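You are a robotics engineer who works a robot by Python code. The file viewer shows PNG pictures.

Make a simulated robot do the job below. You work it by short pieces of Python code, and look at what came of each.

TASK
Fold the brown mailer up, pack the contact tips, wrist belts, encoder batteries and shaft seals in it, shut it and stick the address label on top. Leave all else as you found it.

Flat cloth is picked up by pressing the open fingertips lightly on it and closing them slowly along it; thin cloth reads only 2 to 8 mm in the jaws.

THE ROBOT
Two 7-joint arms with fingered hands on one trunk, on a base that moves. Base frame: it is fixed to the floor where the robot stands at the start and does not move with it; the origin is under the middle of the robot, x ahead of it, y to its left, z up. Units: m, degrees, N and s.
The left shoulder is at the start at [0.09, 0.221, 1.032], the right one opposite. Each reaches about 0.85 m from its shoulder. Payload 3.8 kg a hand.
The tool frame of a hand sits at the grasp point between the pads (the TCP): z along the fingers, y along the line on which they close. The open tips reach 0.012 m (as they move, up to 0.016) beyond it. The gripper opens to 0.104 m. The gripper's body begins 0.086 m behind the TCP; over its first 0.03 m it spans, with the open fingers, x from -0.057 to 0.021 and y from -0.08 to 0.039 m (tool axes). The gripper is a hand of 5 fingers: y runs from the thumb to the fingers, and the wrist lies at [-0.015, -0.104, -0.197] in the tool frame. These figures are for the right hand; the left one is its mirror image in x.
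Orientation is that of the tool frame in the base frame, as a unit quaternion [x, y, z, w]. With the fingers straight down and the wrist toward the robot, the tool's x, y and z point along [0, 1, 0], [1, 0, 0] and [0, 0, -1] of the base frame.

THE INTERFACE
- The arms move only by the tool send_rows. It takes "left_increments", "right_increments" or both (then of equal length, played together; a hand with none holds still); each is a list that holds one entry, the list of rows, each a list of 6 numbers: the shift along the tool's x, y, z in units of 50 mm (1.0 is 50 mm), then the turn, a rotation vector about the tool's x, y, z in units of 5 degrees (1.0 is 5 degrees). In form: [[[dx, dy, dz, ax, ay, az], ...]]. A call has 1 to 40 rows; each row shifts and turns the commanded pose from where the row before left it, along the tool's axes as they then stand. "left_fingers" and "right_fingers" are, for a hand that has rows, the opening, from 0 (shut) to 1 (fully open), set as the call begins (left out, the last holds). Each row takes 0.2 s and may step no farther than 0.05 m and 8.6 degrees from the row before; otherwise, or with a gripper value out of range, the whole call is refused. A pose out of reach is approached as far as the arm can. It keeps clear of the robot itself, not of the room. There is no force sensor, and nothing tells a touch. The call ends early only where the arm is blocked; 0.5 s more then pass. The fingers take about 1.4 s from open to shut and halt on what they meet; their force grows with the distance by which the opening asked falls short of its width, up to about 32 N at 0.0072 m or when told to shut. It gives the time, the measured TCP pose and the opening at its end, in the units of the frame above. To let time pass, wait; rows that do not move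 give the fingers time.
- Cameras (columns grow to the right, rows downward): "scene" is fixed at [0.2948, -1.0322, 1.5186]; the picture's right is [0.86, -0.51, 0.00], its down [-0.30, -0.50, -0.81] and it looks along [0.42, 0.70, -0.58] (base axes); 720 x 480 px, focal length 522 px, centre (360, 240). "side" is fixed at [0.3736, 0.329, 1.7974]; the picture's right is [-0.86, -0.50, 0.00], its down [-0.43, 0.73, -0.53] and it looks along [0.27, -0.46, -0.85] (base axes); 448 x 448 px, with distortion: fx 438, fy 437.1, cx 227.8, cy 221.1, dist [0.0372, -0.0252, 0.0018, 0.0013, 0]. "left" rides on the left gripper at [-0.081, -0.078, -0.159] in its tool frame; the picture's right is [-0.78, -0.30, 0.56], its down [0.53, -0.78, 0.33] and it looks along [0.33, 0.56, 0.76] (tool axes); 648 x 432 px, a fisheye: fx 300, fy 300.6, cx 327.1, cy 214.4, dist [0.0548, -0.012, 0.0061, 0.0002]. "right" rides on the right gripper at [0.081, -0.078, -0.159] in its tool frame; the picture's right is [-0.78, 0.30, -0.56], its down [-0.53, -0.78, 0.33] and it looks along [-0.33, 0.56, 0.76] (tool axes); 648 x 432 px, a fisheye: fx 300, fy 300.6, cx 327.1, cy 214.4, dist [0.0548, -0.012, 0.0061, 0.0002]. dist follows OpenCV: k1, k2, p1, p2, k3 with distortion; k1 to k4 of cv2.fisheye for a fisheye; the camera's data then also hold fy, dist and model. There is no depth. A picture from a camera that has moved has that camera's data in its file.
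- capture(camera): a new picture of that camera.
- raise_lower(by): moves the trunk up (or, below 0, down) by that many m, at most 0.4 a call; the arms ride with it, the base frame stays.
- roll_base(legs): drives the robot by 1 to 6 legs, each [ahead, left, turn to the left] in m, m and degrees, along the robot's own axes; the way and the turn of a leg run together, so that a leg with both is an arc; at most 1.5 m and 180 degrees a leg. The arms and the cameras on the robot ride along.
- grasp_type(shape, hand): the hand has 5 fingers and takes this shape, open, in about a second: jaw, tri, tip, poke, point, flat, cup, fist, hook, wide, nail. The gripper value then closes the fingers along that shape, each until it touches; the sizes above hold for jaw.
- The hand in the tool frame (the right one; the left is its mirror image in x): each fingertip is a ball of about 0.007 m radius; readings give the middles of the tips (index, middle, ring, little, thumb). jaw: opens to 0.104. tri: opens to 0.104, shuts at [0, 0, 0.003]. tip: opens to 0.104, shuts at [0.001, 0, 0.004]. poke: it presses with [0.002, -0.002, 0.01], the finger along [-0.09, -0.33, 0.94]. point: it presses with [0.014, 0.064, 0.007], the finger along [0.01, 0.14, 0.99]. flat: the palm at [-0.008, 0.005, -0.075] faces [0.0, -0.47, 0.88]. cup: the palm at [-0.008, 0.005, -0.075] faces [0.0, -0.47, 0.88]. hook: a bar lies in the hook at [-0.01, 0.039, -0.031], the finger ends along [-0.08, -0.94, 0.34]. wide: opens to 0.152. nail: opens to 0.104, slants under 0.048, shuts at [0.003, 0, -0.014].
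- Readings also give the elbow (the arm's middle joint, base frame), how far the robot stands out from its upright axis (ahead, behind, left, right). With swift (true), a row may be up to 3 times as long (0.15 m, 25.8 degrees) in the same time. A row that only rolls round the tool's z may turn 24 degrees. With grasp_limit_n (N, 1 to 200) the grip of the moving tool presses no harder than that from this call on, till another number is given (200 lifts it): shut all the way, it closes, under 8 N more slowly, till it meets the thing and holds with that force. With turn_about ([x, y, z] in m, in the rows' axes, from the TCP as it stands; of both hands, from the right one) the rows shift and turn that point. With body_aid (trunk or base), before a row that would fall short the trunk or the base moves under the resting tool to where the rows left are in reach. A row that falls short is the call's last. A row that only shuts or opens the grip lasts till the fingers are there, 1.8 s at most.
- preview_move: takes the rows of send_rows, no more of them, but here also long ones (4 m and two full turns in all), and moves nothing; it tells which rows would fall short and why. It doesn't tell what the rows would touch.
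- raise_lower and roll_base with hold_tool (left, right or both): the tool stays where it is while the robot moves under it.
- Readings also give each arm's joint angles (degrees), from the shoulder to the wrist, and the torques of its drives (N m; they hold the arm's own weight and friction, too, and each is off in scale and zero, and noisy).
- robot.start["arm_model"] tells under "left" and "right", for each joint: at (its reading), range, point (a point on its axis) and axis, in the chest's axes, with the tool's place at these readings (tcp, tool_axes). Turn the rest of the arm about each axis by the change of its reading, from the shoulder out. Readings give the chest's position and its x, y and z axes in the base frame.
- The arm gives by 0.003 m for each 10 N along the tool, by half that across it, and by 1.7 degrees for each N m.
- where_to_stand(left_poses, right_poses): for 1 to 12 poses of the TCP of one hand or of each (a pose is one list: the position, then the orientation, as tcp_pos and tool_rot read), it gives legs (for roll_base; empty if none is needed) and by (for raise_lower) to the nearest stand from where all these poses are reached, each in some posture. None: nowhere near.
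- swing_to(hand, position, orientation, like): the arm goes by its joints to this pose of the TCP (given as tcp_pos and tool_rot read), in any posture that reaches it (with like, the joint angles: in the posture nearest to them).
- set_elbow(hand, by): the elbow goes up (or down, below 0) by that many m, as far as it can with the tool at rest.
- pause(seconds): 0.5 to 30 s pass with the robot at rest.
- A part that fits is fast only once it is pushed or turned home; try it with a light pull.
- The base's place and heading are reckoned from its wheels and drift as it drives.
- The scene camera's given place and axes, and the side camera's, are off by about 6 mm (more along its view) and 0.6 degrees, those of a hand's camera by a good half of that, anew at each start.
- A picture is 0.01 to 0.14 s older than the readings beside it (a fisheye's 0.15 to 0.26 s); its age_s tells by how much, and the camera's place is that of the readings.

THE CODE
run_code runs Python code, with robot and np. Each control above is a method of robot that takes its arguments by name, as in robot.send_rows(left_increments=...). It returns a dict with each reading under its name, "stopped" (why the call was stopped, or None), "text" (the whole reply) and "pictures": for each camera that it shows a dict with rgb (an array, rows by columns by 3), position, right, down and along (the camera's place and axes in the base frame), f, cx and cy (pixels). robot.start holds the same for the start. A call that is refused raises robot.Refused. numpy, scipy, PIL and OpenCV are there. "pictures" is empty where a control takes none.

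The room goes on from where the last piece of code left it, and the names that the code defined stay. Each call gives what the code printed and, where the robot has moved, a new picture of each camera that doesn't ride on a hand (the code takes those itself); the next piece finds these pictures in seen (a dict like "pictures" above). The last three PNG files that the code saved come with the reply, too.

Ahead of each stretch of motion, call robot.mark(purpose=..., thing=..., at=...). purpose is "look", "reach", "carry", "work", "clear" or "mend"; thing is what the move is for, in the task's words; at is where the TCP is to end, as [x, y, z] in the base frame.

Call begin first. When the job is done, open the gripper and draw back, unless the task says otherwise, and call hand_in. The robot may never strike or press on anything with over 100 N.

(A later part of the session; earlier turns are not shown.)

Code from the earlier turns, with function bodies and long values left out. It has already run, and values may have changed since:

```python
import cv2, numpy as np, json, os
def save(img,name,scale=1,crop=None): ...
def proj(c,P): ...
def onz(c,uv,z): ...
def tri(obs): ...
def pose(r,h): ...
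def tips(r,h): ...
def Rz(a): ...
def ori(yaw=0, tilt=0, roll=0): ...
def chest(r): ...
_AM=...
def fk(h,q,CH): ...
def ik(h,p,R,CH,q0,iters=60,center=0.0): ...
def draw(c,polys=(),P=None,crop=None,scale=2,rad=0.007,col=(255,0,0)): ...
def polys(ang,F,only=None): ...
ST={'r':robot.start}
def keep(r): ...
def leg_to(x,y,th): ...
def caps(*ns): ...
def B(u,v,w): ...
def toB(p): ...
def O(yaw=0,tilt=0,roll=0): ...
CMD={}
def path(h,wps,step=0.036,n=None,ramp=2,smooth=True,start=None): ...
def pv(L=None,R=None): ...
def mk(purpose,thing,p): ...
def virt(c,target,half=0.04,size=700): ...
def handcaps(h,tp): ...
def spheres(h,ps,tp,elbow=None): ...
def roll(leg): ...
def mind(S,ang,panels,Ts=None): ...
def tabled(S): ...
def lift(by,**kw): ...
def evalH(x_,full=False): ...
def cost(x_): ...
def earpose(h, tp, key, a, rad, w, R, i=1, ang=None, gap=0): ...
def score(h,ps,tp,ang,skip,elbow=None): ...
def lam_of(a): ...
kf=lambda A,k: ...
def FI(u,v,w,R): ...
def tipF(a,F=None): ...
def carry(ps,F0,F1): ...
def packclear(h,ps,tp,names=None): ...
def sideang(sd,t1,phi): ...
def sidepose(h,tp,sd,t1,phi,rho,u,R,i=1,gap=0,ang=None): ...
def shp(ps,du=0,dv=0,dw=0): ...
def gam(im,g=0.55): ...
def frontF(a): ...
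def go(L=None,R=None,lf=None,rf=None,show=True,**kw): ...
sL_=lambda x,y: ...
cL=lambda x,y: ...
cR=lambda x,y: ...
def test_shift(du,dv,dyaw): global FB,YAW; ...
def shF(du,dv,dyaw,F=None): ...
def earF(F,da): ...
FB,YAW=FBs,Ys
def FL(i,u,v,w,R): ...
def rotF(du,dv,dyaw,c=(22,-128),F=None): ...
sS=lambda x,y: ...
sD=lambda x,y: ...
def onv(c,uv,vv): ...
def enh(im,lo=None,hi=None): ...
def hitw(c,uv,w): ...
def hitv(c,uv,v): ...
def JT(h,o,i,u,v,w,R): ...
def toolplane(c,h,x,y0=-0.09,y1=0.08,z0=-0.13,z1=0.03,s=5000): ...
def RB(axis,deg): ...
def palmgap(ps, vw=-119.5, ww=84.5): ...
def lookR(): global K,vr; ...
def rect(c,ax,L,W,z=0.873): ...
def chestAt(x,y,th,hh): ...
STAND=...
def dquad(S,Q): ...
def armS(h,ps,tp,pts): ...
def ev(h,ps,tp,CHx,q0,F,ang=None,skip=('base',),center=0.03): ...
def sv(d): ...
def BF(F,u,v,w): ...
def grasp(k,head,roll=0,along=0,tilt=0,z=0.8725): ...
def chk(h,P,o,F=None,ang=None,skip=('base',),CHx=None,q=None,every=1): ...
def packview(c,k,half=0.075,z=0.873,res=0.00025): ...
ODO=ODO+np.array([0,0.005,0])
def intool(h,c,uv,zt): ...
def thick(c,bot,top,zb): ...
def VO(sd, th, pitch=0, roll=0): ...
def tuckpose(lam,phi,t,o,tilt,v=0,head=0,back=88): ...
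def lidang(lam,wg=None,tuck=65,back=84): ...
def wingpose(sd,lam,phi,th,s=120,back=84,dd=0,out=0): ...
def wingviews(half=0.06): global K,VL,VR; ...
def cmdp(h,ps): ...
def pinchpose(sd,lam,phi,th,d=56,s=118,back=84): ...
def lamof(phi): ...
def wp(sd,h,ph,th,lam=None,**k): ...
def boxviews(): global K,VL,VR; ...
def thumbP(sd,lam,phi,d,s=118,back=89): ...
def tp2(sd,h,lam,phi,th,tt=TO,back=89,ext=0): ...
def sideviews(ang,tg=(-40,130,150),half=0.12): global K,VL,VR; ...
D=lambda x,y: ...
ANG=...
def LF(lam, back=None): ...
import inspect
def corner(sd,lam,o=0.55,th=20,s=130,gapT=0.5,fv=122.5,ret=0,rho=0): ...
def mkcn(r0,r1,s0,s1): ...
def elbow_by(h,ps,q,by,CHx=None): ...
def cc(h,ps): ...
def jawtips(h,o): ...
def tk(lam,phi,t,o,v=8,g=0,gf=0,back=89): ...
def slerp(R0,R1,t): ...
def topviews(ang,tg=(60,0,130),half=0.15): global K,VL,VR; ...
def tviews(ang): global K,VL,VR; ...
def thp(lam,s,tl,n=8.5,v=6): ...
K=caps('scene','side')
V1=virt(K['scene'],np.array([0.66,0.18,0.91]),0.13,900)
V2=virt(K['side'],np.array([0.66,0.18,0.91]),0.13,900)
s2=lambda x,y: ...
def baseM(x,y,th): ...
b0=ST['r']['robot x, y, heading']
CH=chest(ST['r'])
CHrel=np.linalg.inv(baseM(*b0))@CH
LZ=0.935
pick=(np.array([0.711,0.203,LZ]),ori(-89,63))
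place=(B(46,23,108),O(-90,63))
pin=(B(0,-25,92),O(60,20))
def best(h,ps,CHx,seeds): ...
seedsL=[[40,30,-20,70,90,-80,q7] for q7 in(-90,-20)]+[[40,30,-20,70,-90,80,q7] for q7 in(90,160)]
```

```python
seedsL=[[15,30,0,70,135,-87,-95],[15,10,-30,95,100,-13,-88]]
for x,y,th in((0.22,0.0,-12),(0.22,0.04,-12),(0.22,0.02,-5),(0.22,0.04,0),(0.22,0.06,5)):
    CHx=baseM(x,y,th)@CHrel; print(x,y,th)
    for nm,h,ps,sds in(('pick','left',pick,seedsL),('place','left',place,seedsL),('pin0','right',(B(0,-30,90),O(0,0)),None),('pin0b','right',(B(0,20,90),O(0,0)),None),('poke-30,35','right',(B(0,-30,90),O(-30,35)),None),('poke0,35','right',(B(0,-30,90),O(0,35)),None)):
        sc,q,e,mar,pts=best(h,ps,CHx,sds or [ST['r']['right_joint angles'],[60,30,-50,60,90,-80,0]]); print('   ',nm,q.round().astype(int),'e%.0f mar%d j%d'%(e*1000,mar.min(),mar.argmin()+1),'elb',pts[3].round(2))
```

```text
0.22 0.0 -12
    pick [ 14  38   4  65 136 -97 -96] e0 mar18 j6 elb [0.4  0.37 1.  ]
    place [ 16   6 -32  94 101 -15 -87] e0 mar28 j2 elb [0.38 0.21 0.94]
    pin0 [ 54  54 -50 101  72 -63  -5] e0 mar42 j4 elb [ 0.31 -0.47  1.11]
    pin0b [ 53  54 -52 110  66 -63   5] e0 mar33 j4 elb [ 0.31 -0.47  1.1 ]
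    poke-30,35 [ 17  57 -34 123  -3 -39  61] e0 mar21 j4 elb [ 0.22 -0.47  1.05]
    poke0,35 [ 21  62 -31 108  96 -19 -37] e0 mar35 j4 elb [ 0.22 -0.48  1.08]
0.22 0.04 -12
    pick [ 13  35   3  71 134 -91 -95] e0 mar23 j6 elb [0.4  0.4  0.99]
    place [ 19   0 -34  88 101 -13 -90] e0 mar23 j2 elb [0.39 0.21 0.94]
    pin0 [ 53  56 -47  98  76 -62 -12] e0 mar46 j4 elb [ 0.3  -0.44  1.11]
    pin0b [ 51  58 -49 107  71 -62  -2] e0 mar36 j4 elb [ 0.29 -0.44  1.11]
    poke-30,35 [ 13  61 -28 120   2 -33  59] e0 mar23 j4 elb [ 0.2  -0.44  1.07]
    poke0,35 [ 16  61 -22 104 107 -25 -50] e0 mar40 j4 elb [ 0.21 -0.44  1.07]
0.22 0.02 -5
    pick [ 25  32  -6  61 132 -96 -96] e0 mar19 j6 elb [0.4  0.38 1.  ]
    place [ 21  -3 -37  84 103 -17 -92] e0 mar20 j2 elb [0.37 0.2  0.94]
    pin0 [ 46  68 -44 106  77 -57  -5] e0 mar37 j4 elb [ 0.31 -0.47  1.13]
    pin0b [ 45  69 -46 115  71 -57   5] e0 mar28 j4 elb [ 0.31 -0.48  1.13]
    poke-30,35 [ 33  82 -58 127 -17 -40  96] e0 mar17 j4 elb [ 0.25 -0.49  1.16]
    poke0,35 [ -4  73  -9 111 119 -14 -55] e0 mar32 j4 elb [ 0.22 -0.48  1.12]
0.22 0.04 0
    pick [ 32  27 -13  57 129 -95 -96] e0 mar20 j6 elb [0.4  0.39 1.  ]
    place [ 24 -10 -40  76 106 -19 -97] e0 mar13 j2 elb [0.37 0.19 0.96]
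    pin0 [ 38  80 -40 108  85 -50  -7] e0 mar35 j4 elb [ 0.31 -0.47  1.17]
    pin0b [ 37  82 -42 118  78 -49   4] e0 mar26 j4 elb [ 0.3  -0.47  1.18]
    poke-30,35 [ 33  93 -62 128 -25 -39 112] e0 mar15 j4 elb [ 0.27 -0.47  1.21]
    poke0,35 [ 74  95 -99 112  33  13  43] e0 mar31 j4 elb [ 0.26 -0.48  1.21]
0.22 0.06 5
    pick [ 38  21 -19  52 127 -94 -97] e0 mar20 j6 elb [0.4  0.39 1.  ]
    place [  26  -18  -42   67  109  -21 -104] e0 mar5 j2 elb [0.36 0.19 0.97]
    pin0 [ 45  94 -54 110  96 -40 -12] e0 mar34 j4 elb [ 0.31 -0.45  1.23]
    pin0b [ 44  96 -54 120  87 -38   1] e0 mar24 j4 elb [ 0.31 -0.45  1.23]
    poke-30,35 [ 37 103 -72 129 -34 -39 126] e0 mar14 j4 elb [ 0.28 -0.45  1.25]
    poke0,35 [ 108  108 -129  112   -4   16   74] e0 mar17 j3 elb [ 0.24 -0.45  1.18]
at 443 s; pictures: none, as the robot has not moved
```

```python
BT=(0.215,0.04,-12); Tm=baseM(*b0)@np.linalg.inv(baseM(*BT))
def back(ps): return ((Tm@np.r_[ps[0],1])[:3],Tm[:3,:3]@ps[1])
fL=back((np.array([0.711,0.285,1.015]),ori(-89,61))); fR=back((B(-15,-85,175),O(-8,5)))
print(toB(fL[0]),toB(fR[0]),fL[0],fR[0])
RL0=CMD['left'][1]
PL=path('left',[(B(-185,70,112),slerp(RL0,fL[1],0.2)),(B(-150,250,150),slerp(RL0,fL[1],0.65)),fL],n=16)
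PR=path('right',[(B(52,-20,155),slerp(CMD['right'][1],fR[1],0.15)),fR],n=16)
qL=chk('left',PL,1.0,every=2); qR=chk('right',PR,0.7,every=3)
pv(PL,PR); print(leg_to(*BT))
CHx=baseM(*BT)@CHrel
P2=path('left',[(np.array([0.711,0.25,0.959]),ori(-89,63)),pick],n=10,start=(np.array([0.711,0.285,1.015]),ori(-89,61)))
q=chk('left',P2,0.3,CHx=CHx,q=qL,every=3)
P3=path('left',[(np.array([0.715,0.2,1.0]),ori(-89,63)),(B(46,60,150),O(-92,63)),place],n=16,start=pick)
q=chk('left',P3,0.05,CHx=CHx,q=q,every=3)
```

```text
[-73.2 386.9 153. ] [  63.5 -231.4  175. ] [0.4314 0.032  1.015 ] [ 0.8578 -0.4361  1.037 ]
0 [-173.   -2.   81.] e0 q[-23, 15, -21, 122, 92, -26, -1] mar22(j4) cl9 back:midP elz0.95
2 [-184.   47.  104.] e0 q[-27, 19, -11, 127, 103, -34, -14] mar17(j4) cl23 back:litD elz0.96
4 [-184.  104.  122.] e0 q[-28, 20, 1, 128, 113, -45, -27] mar16(j4) cl31 back:litD elz0.97
6 [-178.  163.  137.] e0 q[-26, 22, 12, 124, 121, -57, -36] mar19(j4) cl72 sL:rngD elz0.97
8 [-163.  220.  147.] e0 q[-19, 24, 19, 117, 127, -68, -45] mar26(j4) cl118 sL:rngD elz0.96
10 [-137.  274.  151.] e0 q[-10, 28, 22, 105, 130, -78, -55] mar34(j5) cl160 sL:midD elz0.96
12 [-106.  329.  152.] e0 q[2, 33, 22, 91, 131, -89, -67] mar25(j6) cl203 sL:idxD elz0.98
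14 [-79. 377. 153.] e0 q[14, 37, 19, 75, 131, -99, -78] mar15(j6) cl240 sL:idxD elz1.00
15 [-73. 387. 153.] e0 q[17, 38, 18, 71, 130, -102, -81] mar13(j6) cl248 sL:idxD elz1.00
0 [ 51.   5. 121.] e0 q[63, 28, -64, 104, 24, -84, 62] mar31(j6) cl22 lid:thb elz1.09
3 [ 52. -25. 156.] e0 q[65, 34, -59, 107, 33, -82, 53] mar33(j6) cl58 lid:thb elz1.10
6 [ 55. -68. 166.] e0 q[64, 42, -56, 108, 43, -75, 41] mar35(j4) cl68 lid:thb elz1.11
9 [  58. -121.  171.] e0 q[63, 51, -52, 106, 56, -68, 26] mar37(j4) cl74 rR:thb elz1.13
12 [  61. -184.  174.] e0 q[62, 58, -48, 101, 71, -64, 6] mar43(j4) cl90 rR:idxD elz1.14
15 [  63. -231.  175.] e0 q[61, 61, -46, 94, 81, -64, -9] mar49(j4) cl111 sR:idxD elz1.15
every row is in reach
[0.0724503004446532, 0.5280899145151904, -41.8]
0 [294. 466. 148.] e0 q[17, 38, 18, 71, 130, -102, -82] mar13(j6) cl142 stand:litD elz1.00
3 [285. 449. 112.] e0 q[16, 34, 16, 68, 128, -102, -87] mar13(j6) cl146 stand:thb elz0.99
6 [269. 421.  85.] e0 q[16, 31, 14, 67, 126, -100, -90] mar15(j6) cl127 stand:thb elz0.98
9 [254. 396.  73.] e0 q[16, 28, 12, 69, 124, -97, -91] mar18(j6) cl120 stand:litD elz0.97
0 [255. 395.  88.] e0 q[15, 28, 12, 72, 125, -96, -89] mar19(j6) cl123 stand:litD elz0.97
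3 [249. 380. 141.] e0 q[13, 28, 15, 84, 125, -88, -80] mar27(j6) cl122 stand:palm elz0.97
6 [194. 296. 146.] e0 q[7, 20, 8, 100, 115, -69, -77] mar42(j2) cl142 stand:palm elz0.94
9 [117. 175. 149.] e0 q[8, 9, -8, 107, 96, -47, -73] mar31(j2) cl72 sL:thb elz0.93
12 [ 53.  71. 150.] e0 q[11, -3, -22, 101, 76, -29, -69] mar19(j2) cl51 lid:thb elz0.93
15 [ 46.  23. 108.] e0 q[14, -10, -24, 87, 88, -23, -88] mar13(j2) cl9 lid:thb elz0.94
at 443 s; pictures: scene, side
```

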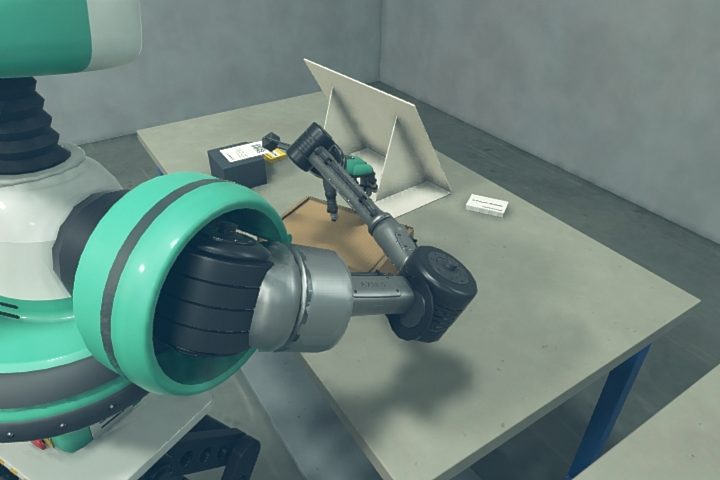

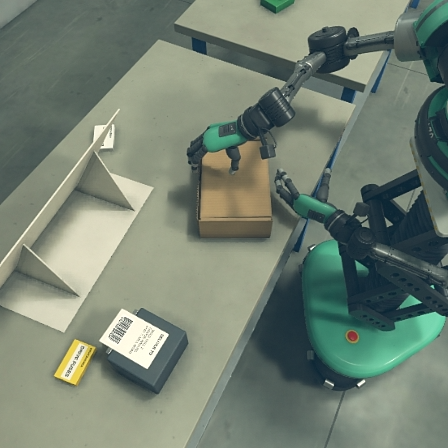

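```python
mk('clear','mailer',fL[0])
go(PL,PR)
mk('reach','address label',[0.711,0.285,1.015])
r=keep(robot.grasp_type(shape='tri',hand='left')); print(np.array(r['left_fingertips'])*1000)
r=roll(leg_to(*BT)); print(r['stopped'], pose(r,'left')[0], pose(r,'right')[0])
K=caps('left','right','side','scene')
save(np.hstack([K['left']['rgb'],K['right']['rgb']]),'a.png')
```

```text
["left joints allow a turn about the tool's z of: [40.0, -260.0]", "right joints allow a turn about the tool's z of: [190.0, -90.0]"]
left tcpB [-76.5 387.  156.3] err [-3.2  0.1  3.3] rot [-0.   0.1  0.1] gap 0.1037 idx [-75.5 355.4 206.7] thb [-82.5 412.8 103.7]
    q [15.5, 37.6, 19.7, 73.1, 130.1, -101.3, -79.8] tau [10.3, 9.9, 2.11, 4.02, 0.83, 0.05, -0.05] elb [-399.5  450.4  139.4] tips [[-6.3, 59.1, 2.7], [0.1, -58.9, 2.3]]
right tcpB [  65.4 -230.9  177.2] err [2.  0.5 2.2] rot [ 0.3 -0.1  0.3] gap 0.0723 idx [  98.4 -202.   177.7] thb [  29.5 -255.2  170.9]
    q [60.4, 60.3, -44.2, 94.0, 81.6, -64.3, -9.9] tau [13.03, 4.68, 9.13, 3.23, 0.2, 0.88, 0.16] elb [-327.6 -421.2  277.8] tips [[5.4, 43.4, 3.5], [0.0, -43.8, 2.3]]
[[ -9.5  56.6   3.4]
 [  9.6  58.8   4.1]
 [ 25.7  -6.8 -52.5]
 [ 36.2  -9.  -55.6]
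 [  0.1 -58.9   2.3]]
base [0.2188, 0.0366, -12.0]
left tcpB [291.7 466.2 155.1] err [-2.8  2.7  2.1] rot [0.  0.2 0.1] gap 0.1027 idx [270.7 444.3 200.5] thb [304.4 489.4 102.4]
    q [15.5, 37.6, 19.7, 73.1, 130.1, -101.3, -79.7] tau [9.92, 10.31, 2.04, 4.03, 0.85, 0.03, -0.07] elb [ 94.3 729.3 141.1] tips [[-7.9, 53.9, 3.8], [0.1, -58.9, 2.3]]
right tcpB [-16.4 -87.  177.5] err [0.3 1.  2.5] rot [ 0.  -0.2  0.2] gap 0.0723 idx [ 27.4 -87.7 178. ] thb [-59.4 -81.  171.2]
    q [60.3, 60.4, -44.2, 94.1, 81.5, -64.3, -9.8] tau [12.61, 5.03, 9.18, 2.96, 0.2, 0.87, 0.14] elb [-434.5   32.4  281.4] tips [[5.4, 43.4, 3.5], [0.0, -43.8, 2.3]]
None [0.7083 0.2825 1.0171] [ 0.7166 -0.3507  1.0395]
at 451 s; pictures: scene, side, a.png
```

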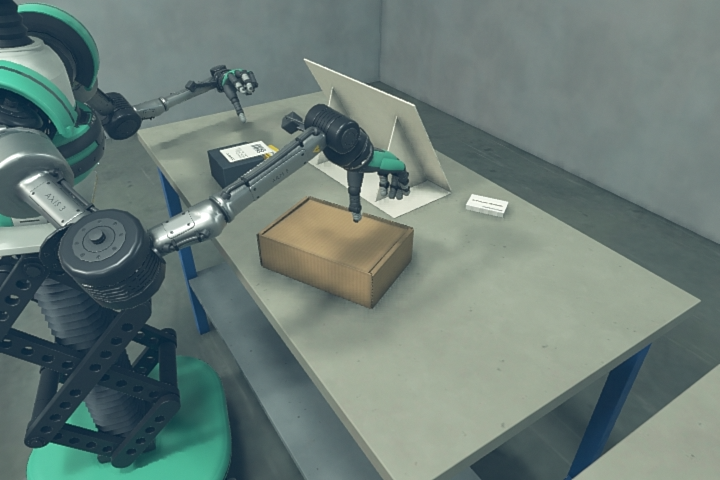

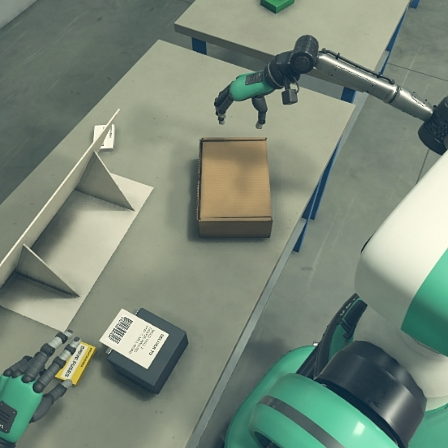

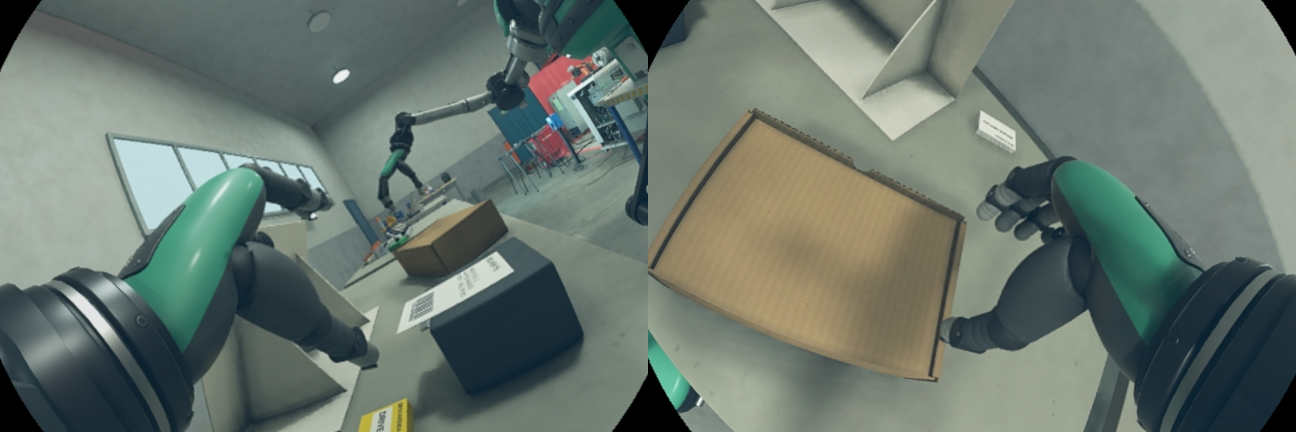

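```python
CH=chest(ST['r'])
LAB=np.array([[0.607,0.2165,0.935],[0.609,0.1396,0.935],[0.7238,0.1435,0.935],[0.7225,0.2188,0.935]])
DSP=[np.array([[0.581,0.2355,z],[0.5843,0.1182,z],[0.6897,0.1214,z],[0.686,0.2383,z]]) for z in(0.931,0.86)]
VL=virt(K['left'],np.array([0.67,0.2,0.92]),0.085,900); VR=virt(K['right'],B(0,0,80),0.17,900)
save(np.hstack([draw(VL,[LAB]+DSP,scale=1),draw(VR,polys(ANG,FB,only=('front','back','lid','rL','rR')),scale=1)]),'a.png')
TL=tips(ST['r'],'left'); TR=tips(ST['r'],'right'); ims=[]
for c,T_ in((K['scene'],TL),(K['side'],TL),(K['scene'],TR),(K['side'],TR)):
    v_=virt(c,T_[[0,4]].mean(0),0.08,450); im=v_['rgb'].copy()
    for p in proj(v_,T_[[0,1,4]]): cv2.circle(im,tuple(np.round(p).astype(int).tolist()),20,(255,0,0),1)
    ims.append(im)
save(np.hstack(ims),'b.png'); save(VL['rgb'],'c.png')
```

```text
at 451 s; pictures: a.png, b.png, c.png
```

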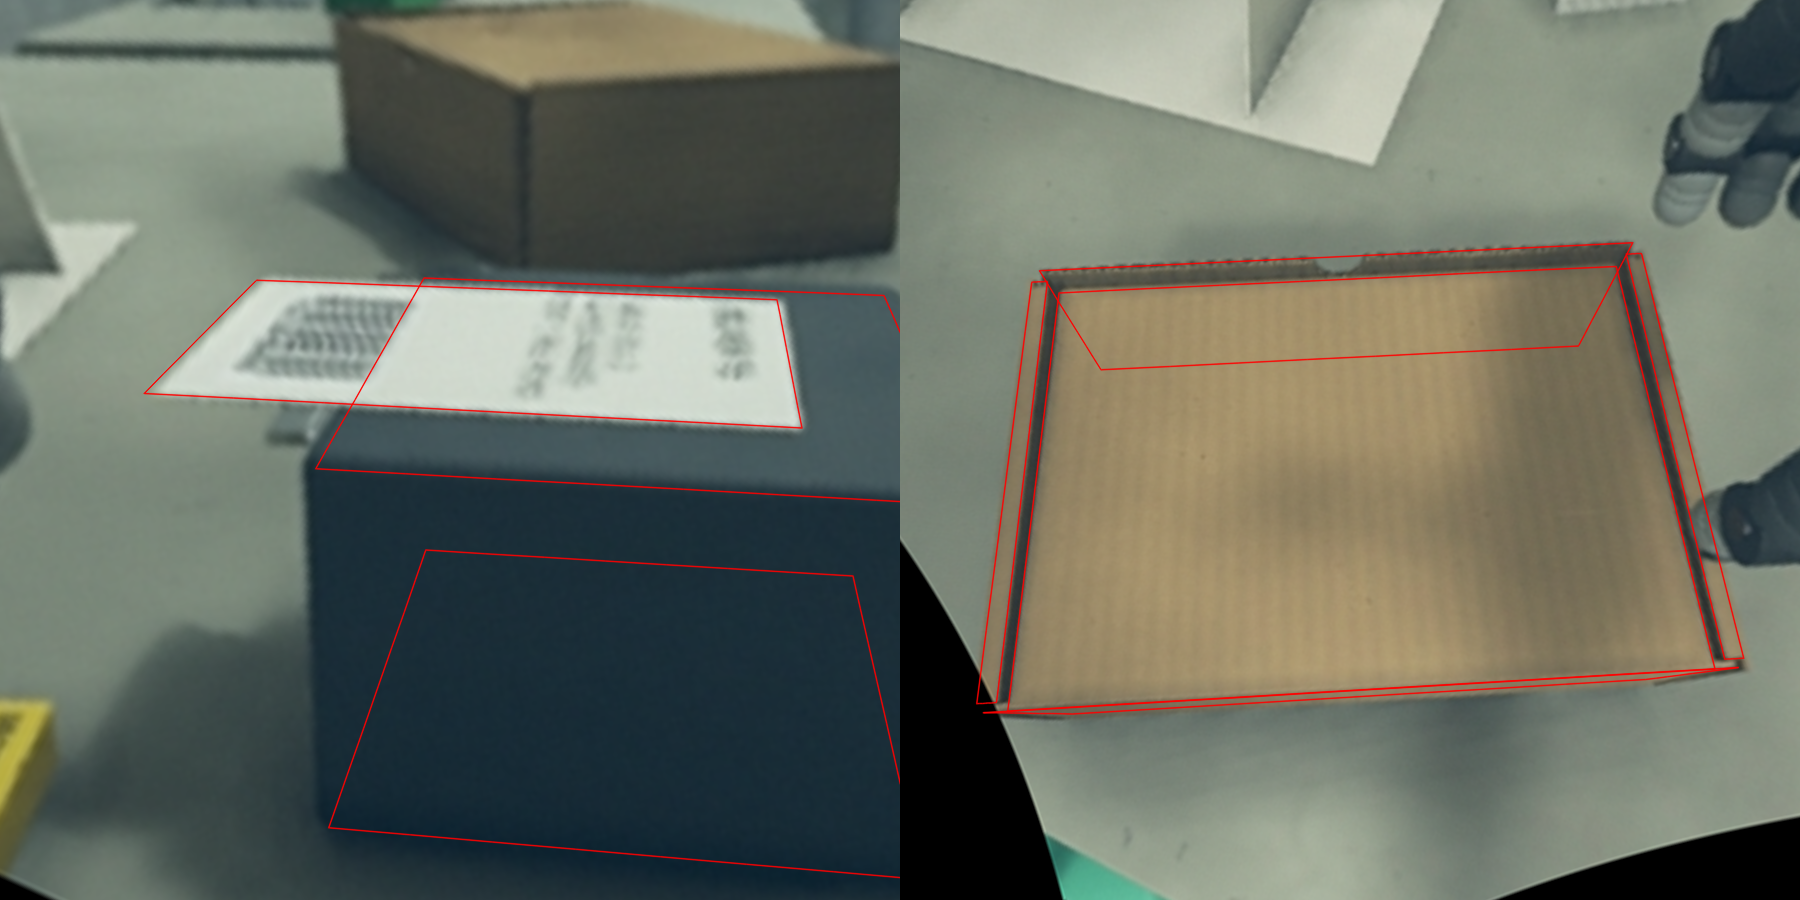

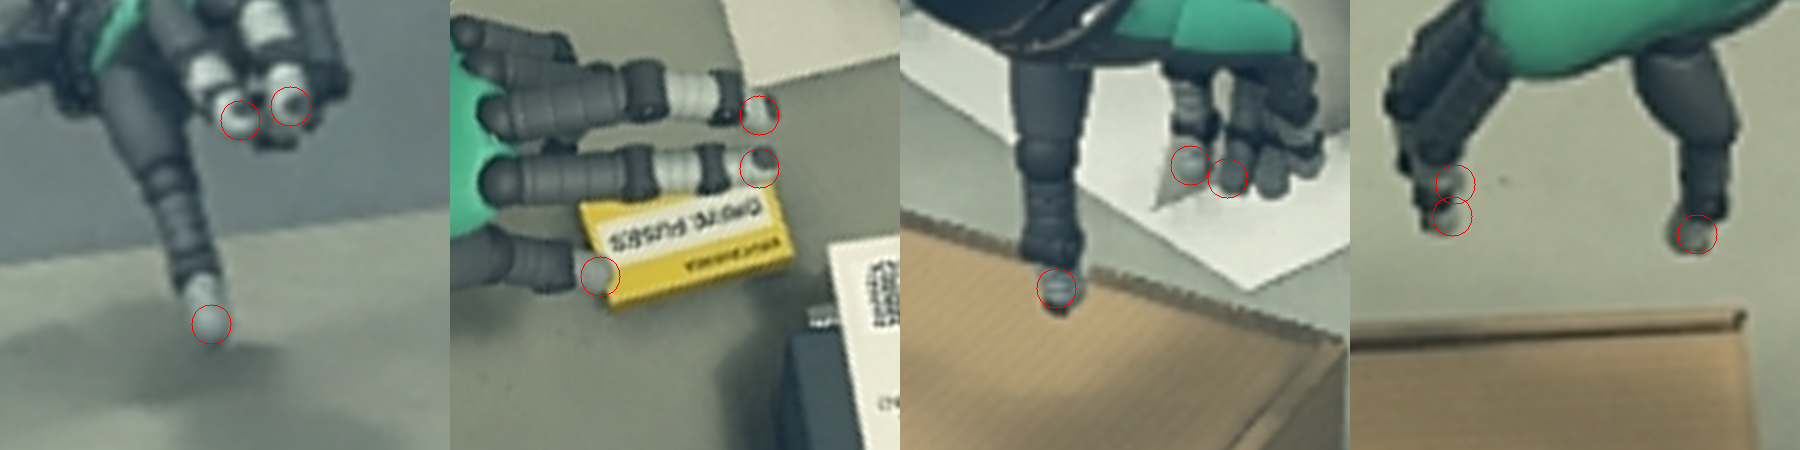

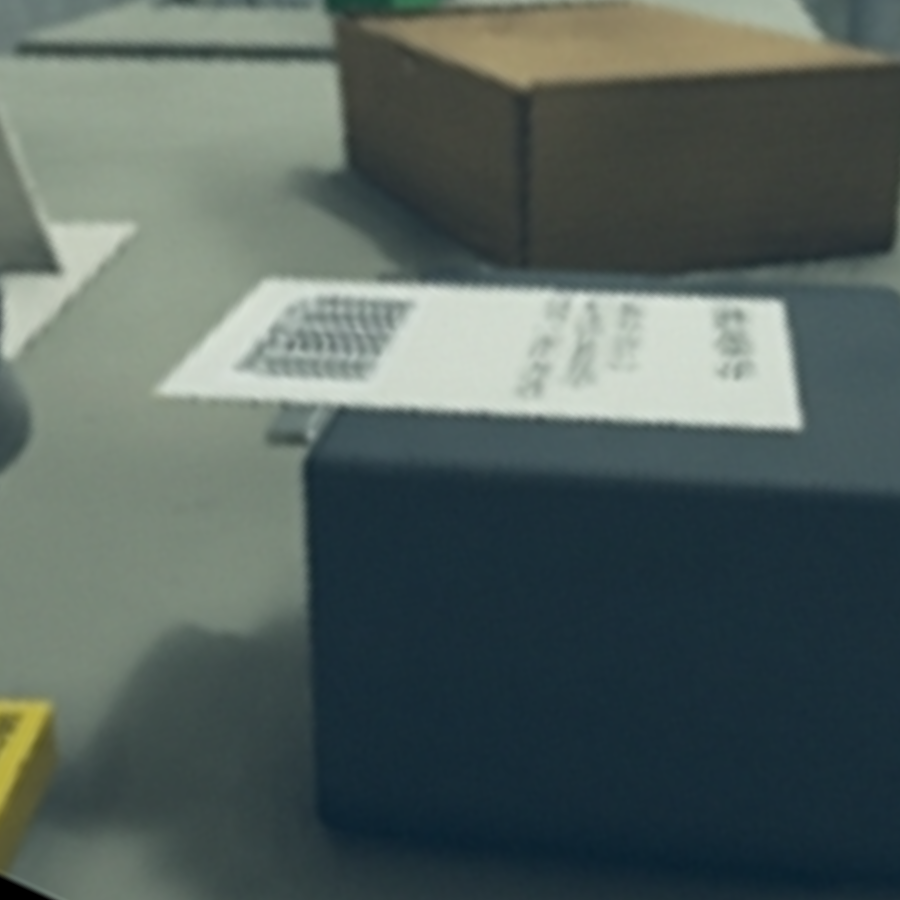

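```python
print(tri([(VL,(153,393)),(V2,s2(1131,293))]),tri([(VL,(266,437)),(V2,s2(1130,380))]),onz(VL,(153,393),0.935),onz(VL,(266,437),0.933))
eL=pose(ST['r'],'left')[0]-CMD['left'][0]; print(eL)
RP=ori(-89,63); G=np.array([0.7085,0.203,0.9365]); eL=np.array([-0.002,0.001,0.002])
PL=path('left',[(G+[0.003,0.055,0.022]-eL,RP),(G+[0.001,0.025,0.003]-eL,RP),(G-eL,RP)],n=11)
q=chk('left',PL,0.3,every=5)
S,Nn=spheres('left',(G,RP),jawtips('left',0.3),fk('left',q,CH)[2][3]); print({n:round((S[Nn==n,2]-S[Nn==n,3]).min(),3) for n in('wl','wr','fore','cam','thb','thbB','palm')})
r=pv(PL)
if 'every' in r['text']:
    mk('reach','address label',G)
    r=go(PL,None,0.3); print(pose(r,'left')[0],tips(r,'left').round(4))
def lviews(tg,half=0.05,pl=None):
    global K,VL,VS,VC
    K=caps('left','right','side','scene'); tg=np.array(tg)
    VL=virt(K['left'],tg,half,900); VS=virt(K['side'],tg,half*1.5,900); VC=virt(K['scene'],tg,half*1.5,900)
    save(VL['rgb'] if pl is None else np.hstack([VL['rgb'],draw(VL,pl,scale=1)]),'a.png'); save(np.hstack([VC['rgb'],VS['rgb']]),'b.png')
lviews([0.69,0.2,0.935],0.06,[LAB])
```

```text
(array([0.7216, 0.2187, 0.9353]), [[-4.2, -1.3], [1.7, 2.1]]) (array([0.6979, 0.23  , 0.9329]), [[-7.0, -2.3], [2.4, 3.7]]) [0.7208 0.2186 0.935 ] [0.6964 0.231  0.933 ]
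[-0.0038  0.001   0.0021]
0 [294. 463. 148.] e0 q[17, 37, 19, 71, 129, -102, -81] mar13(j6) cl140 stand:litD elz1.00
5 [282. 439.  91.] e0 q[17, 33, 15, 65, 126, -102, -90] mar12(j6) cl131 stand:thb elz0.99
10 [253. 395.  72.] e0 q[15, 28, 13, 70, 124, -97, -91] mar17(j6) cl120 stand:litD elz0.97
{'wl': np.float64(0.897), 'wr': np.float64(0.883), 'fore': np.float64(0.903), 'cam': np.float64(0.914), 'thb': np.float64(0.906), 'thbB': np.float64(0.92), 'palm': np.float64(0.933)}
every row is in reach
["left joints allow a turn about the tool's z of: [80.0, -250.0]"]
left tcpB [249.9 397.   76.2] err [-3.5  1.7  3.7] rot [ 0.5 -0.2 -0.2] gap 0.0298 idx [234.7 389.4  94.1] thb [254.4 403.8  54.4]
    q [14.2, 27.2, 14.0, 71.4, 122.9, -97.4, -89.7] tau [10.06, 7.36, 1.55, 4.4, 0.86, -0.08, -0.02] elb [ 63.8 694.7 109.2] tips [[-9.6, 22.4, 4.2], [0.6, -23.1, 2.9]]
right tcpB [-17.3 -88.6 176.4] err [-0.6 -0.6  1.4] rot [ 0.1 -0.3  0.2] gap 0.0723 idx [ 26.5 -89.2 176.9] thb [-60.3 -82.6 170.1]
    q [60.4, 60.4, -44.2, 94.1, 81.5, -64.3, -9.8] tau [12.43, 5.2, 9.28, 2.94, 0.29, 0.95, 0.12] elb [-434.5   32.4  281.4] tips [[5.4, 43.4, 3.5], [0.0, -43.8, 2.3]]
[0.7066 0.2017 0.9382] [[0.6972 0.1875 0.9561]
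 [0.7158 0.1884 0.9573]
 [0.7308 0.254  0.9563]
 [0.7427 0.2606 0.9596]
 [0.7071 0.2098 0.9164]]
at 453 s; pictures: scene, side, a.png, b.png
```

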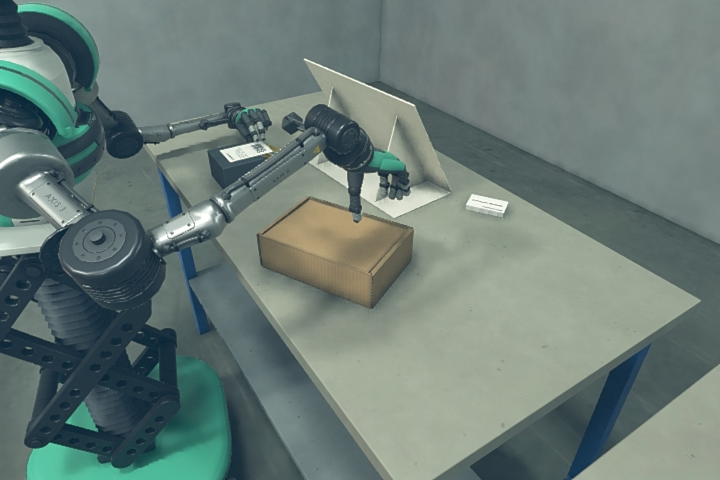

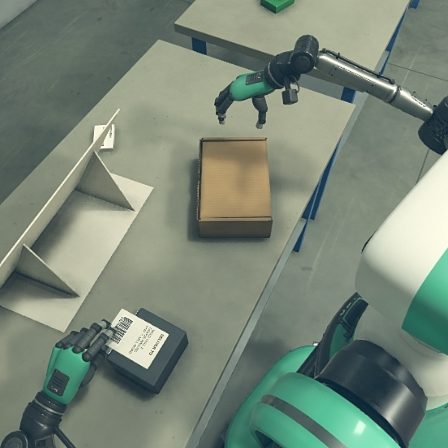

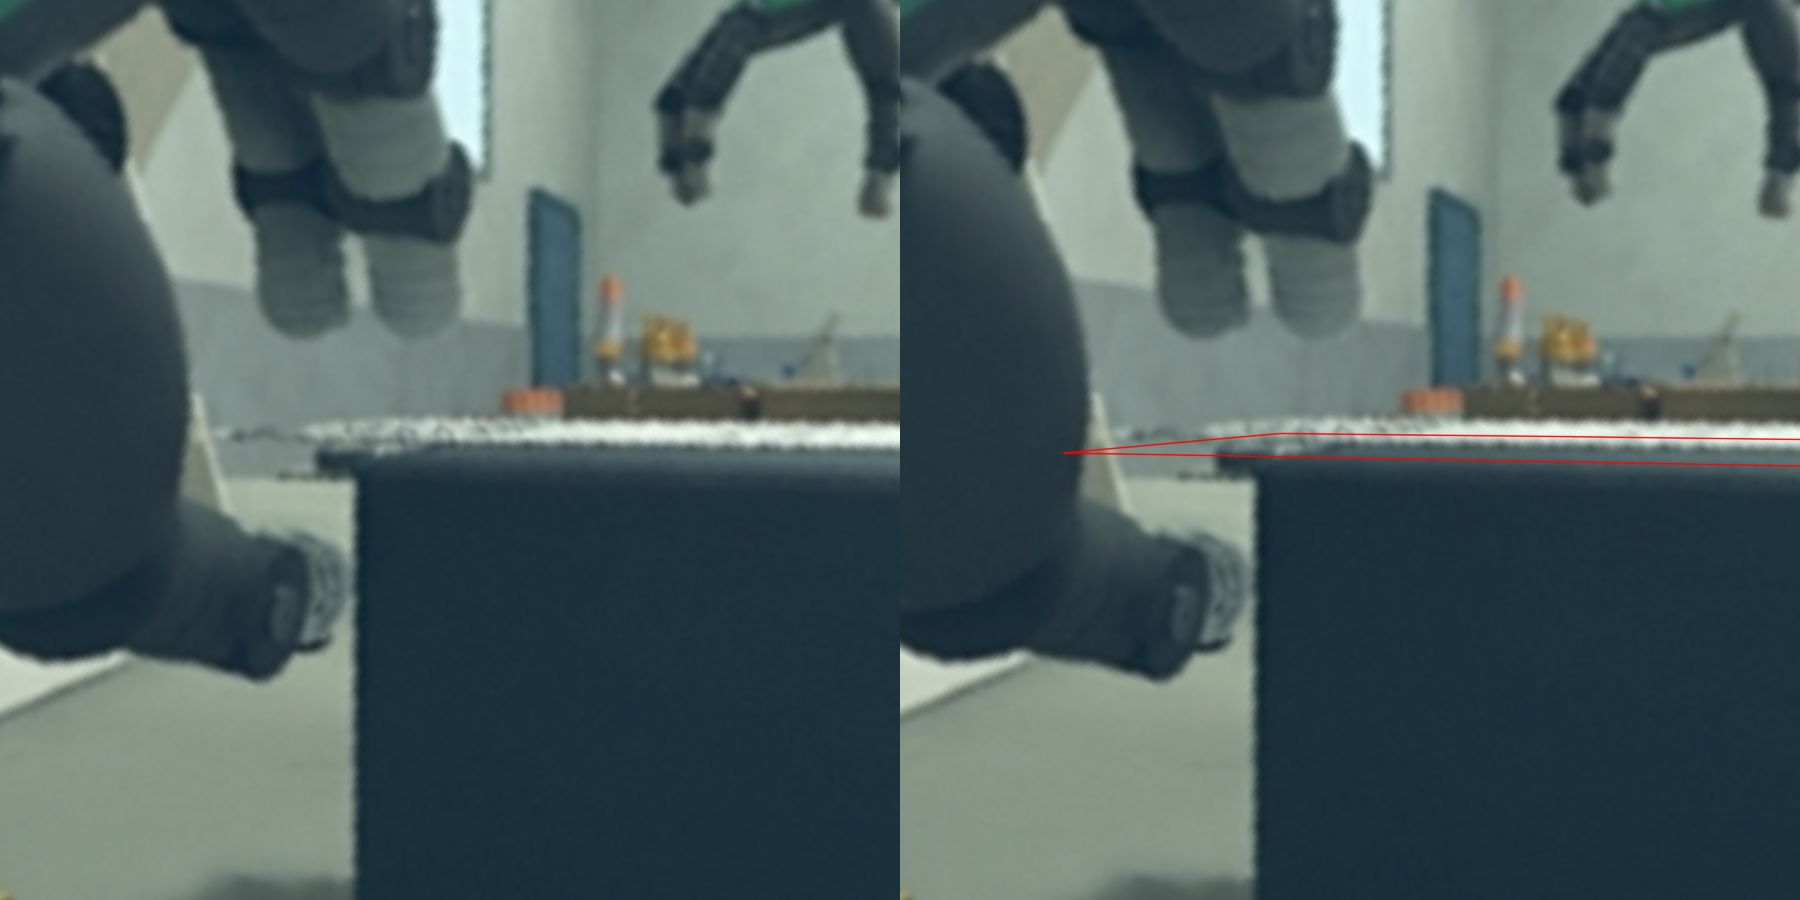

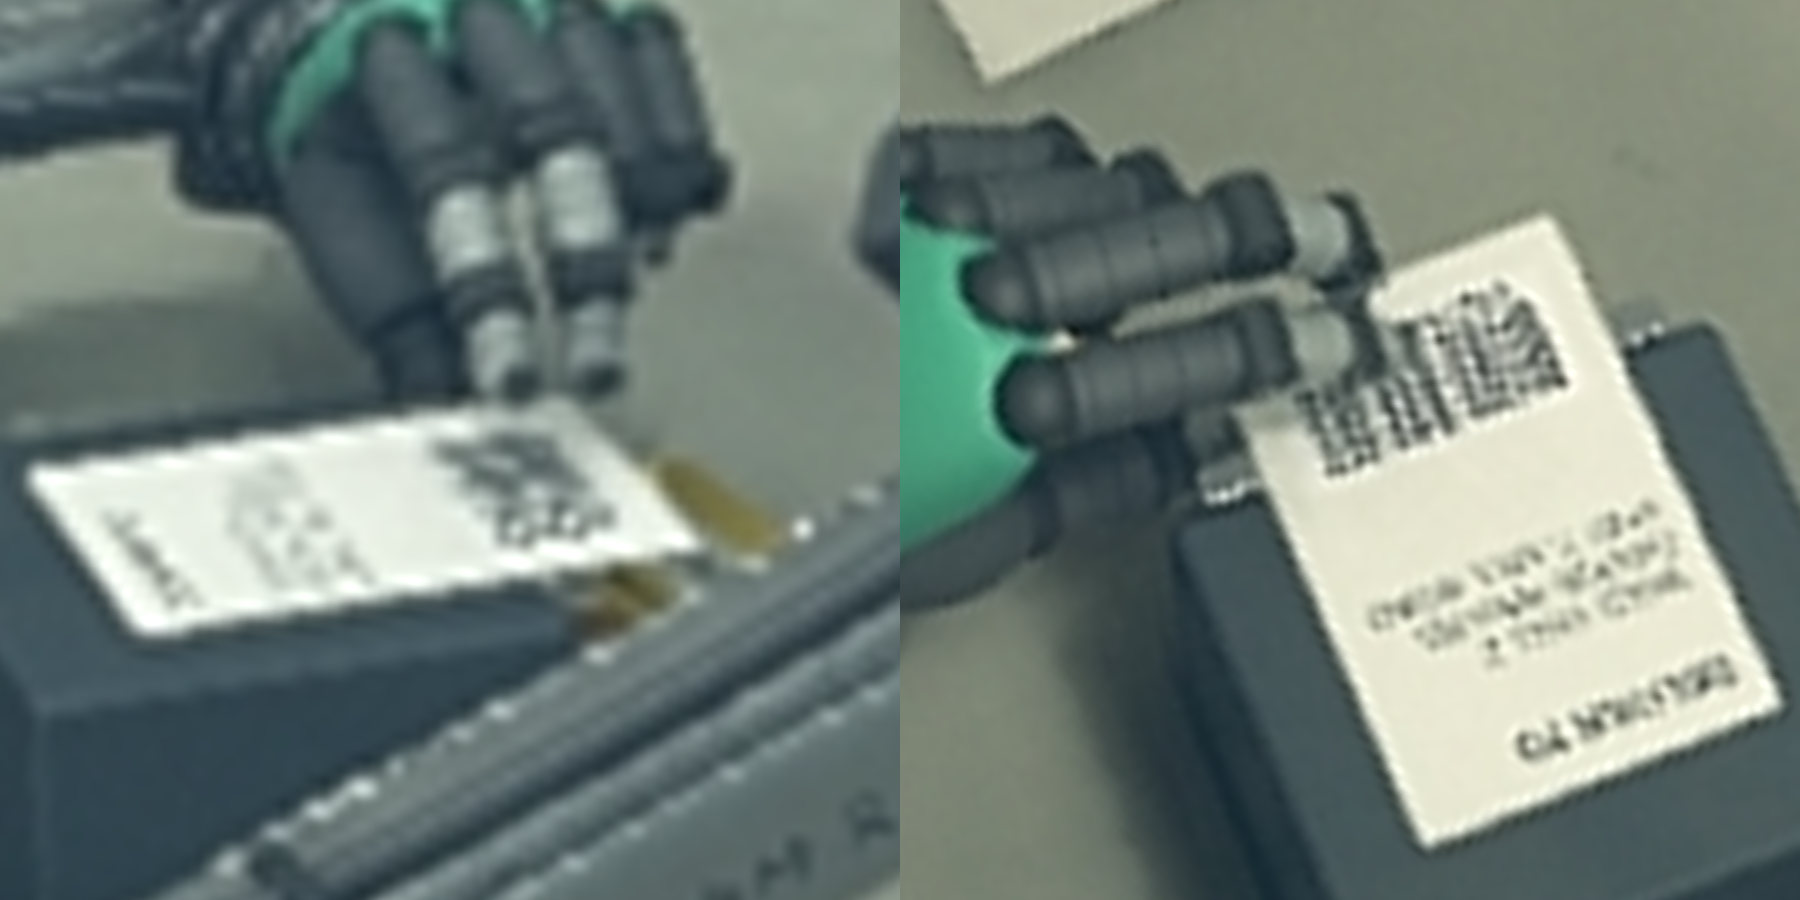

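```python
p0,R0=CMD['left']
PL=[(p0+[0.0008,0,0.0005],R0),(p0+[0.0015,0,0.001],R0)]+[(p0+[0.0015,0,0.001],R0)]*4
mk('reach','address label',PL[-1][0])
r=go(PL,None,0.0,grasp_limit_n=9); print(pose(r,'left')[0],tips(r,'left').round(4),np.array(r['left_fingertips'])*1000)
lviews([0.68,0.2,0.935],0.07,[LAB])
```

```text
["left joints allow a turn about the tool's z of: [80.0, -250.0]"]
left tcpB [251.  397.   77.7] err [-3.8  2.4  4.2] rot [-0.   0.1  0. ] gap 0.0018 idx [240.3 396.   79.7] thb [251.7 398.8  69.6]
    q [14.5, 27.0, 14.0, 71.2, 123.0, -97.4, -89.5] tau [10.56, 6.99, 0.71, 4.31, 0.51, -0.14, -0.03] elb [ 61.9 694.4 110.1] tips [[-8.9, 4.5, 4.5], [-0.2, -8.1, 1.9]]
right tcpB [-17.4 -88.5 176.3] err [-0.7 -0.5  1.3] rot [ 0.1 -0.3  0.2] gap 0.0723 idx [ 26.5 -89.2 176.8] thb [-60.4 -82.6 170. ]
    q [60.3, 60.4, -44.2, 94.1, 81.5, -64.3, -9.8] tau [12.49, 5.13, 9.26, 2.95, 0.28, 0.9, 0.12] elb [-434.5   32.4  281.4] tips [[5.4, 43.4, 3.5], [0.0, -43.8, 2.3]]
[0.7075 0.2022 0.9397] [[0.6987 0.196  0.9417]
 [0.7168 0.1969 0.9431]
 [0.7322 0.2613 0.9613]
 [0.7428 0.2668 0.9628]
 [0.7073 0.2042 0.9316]] [[ -8.9   4.5   4.5]
 [  9.2   5.5   3.3]
 [ 25.7  -7.3 -62.1]
 [ 36.4  -8.3 -67.5]
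 [ -0.2  -8.1   1.9]]
at 456 s; pictures: scene, side, a.png, b.png
```

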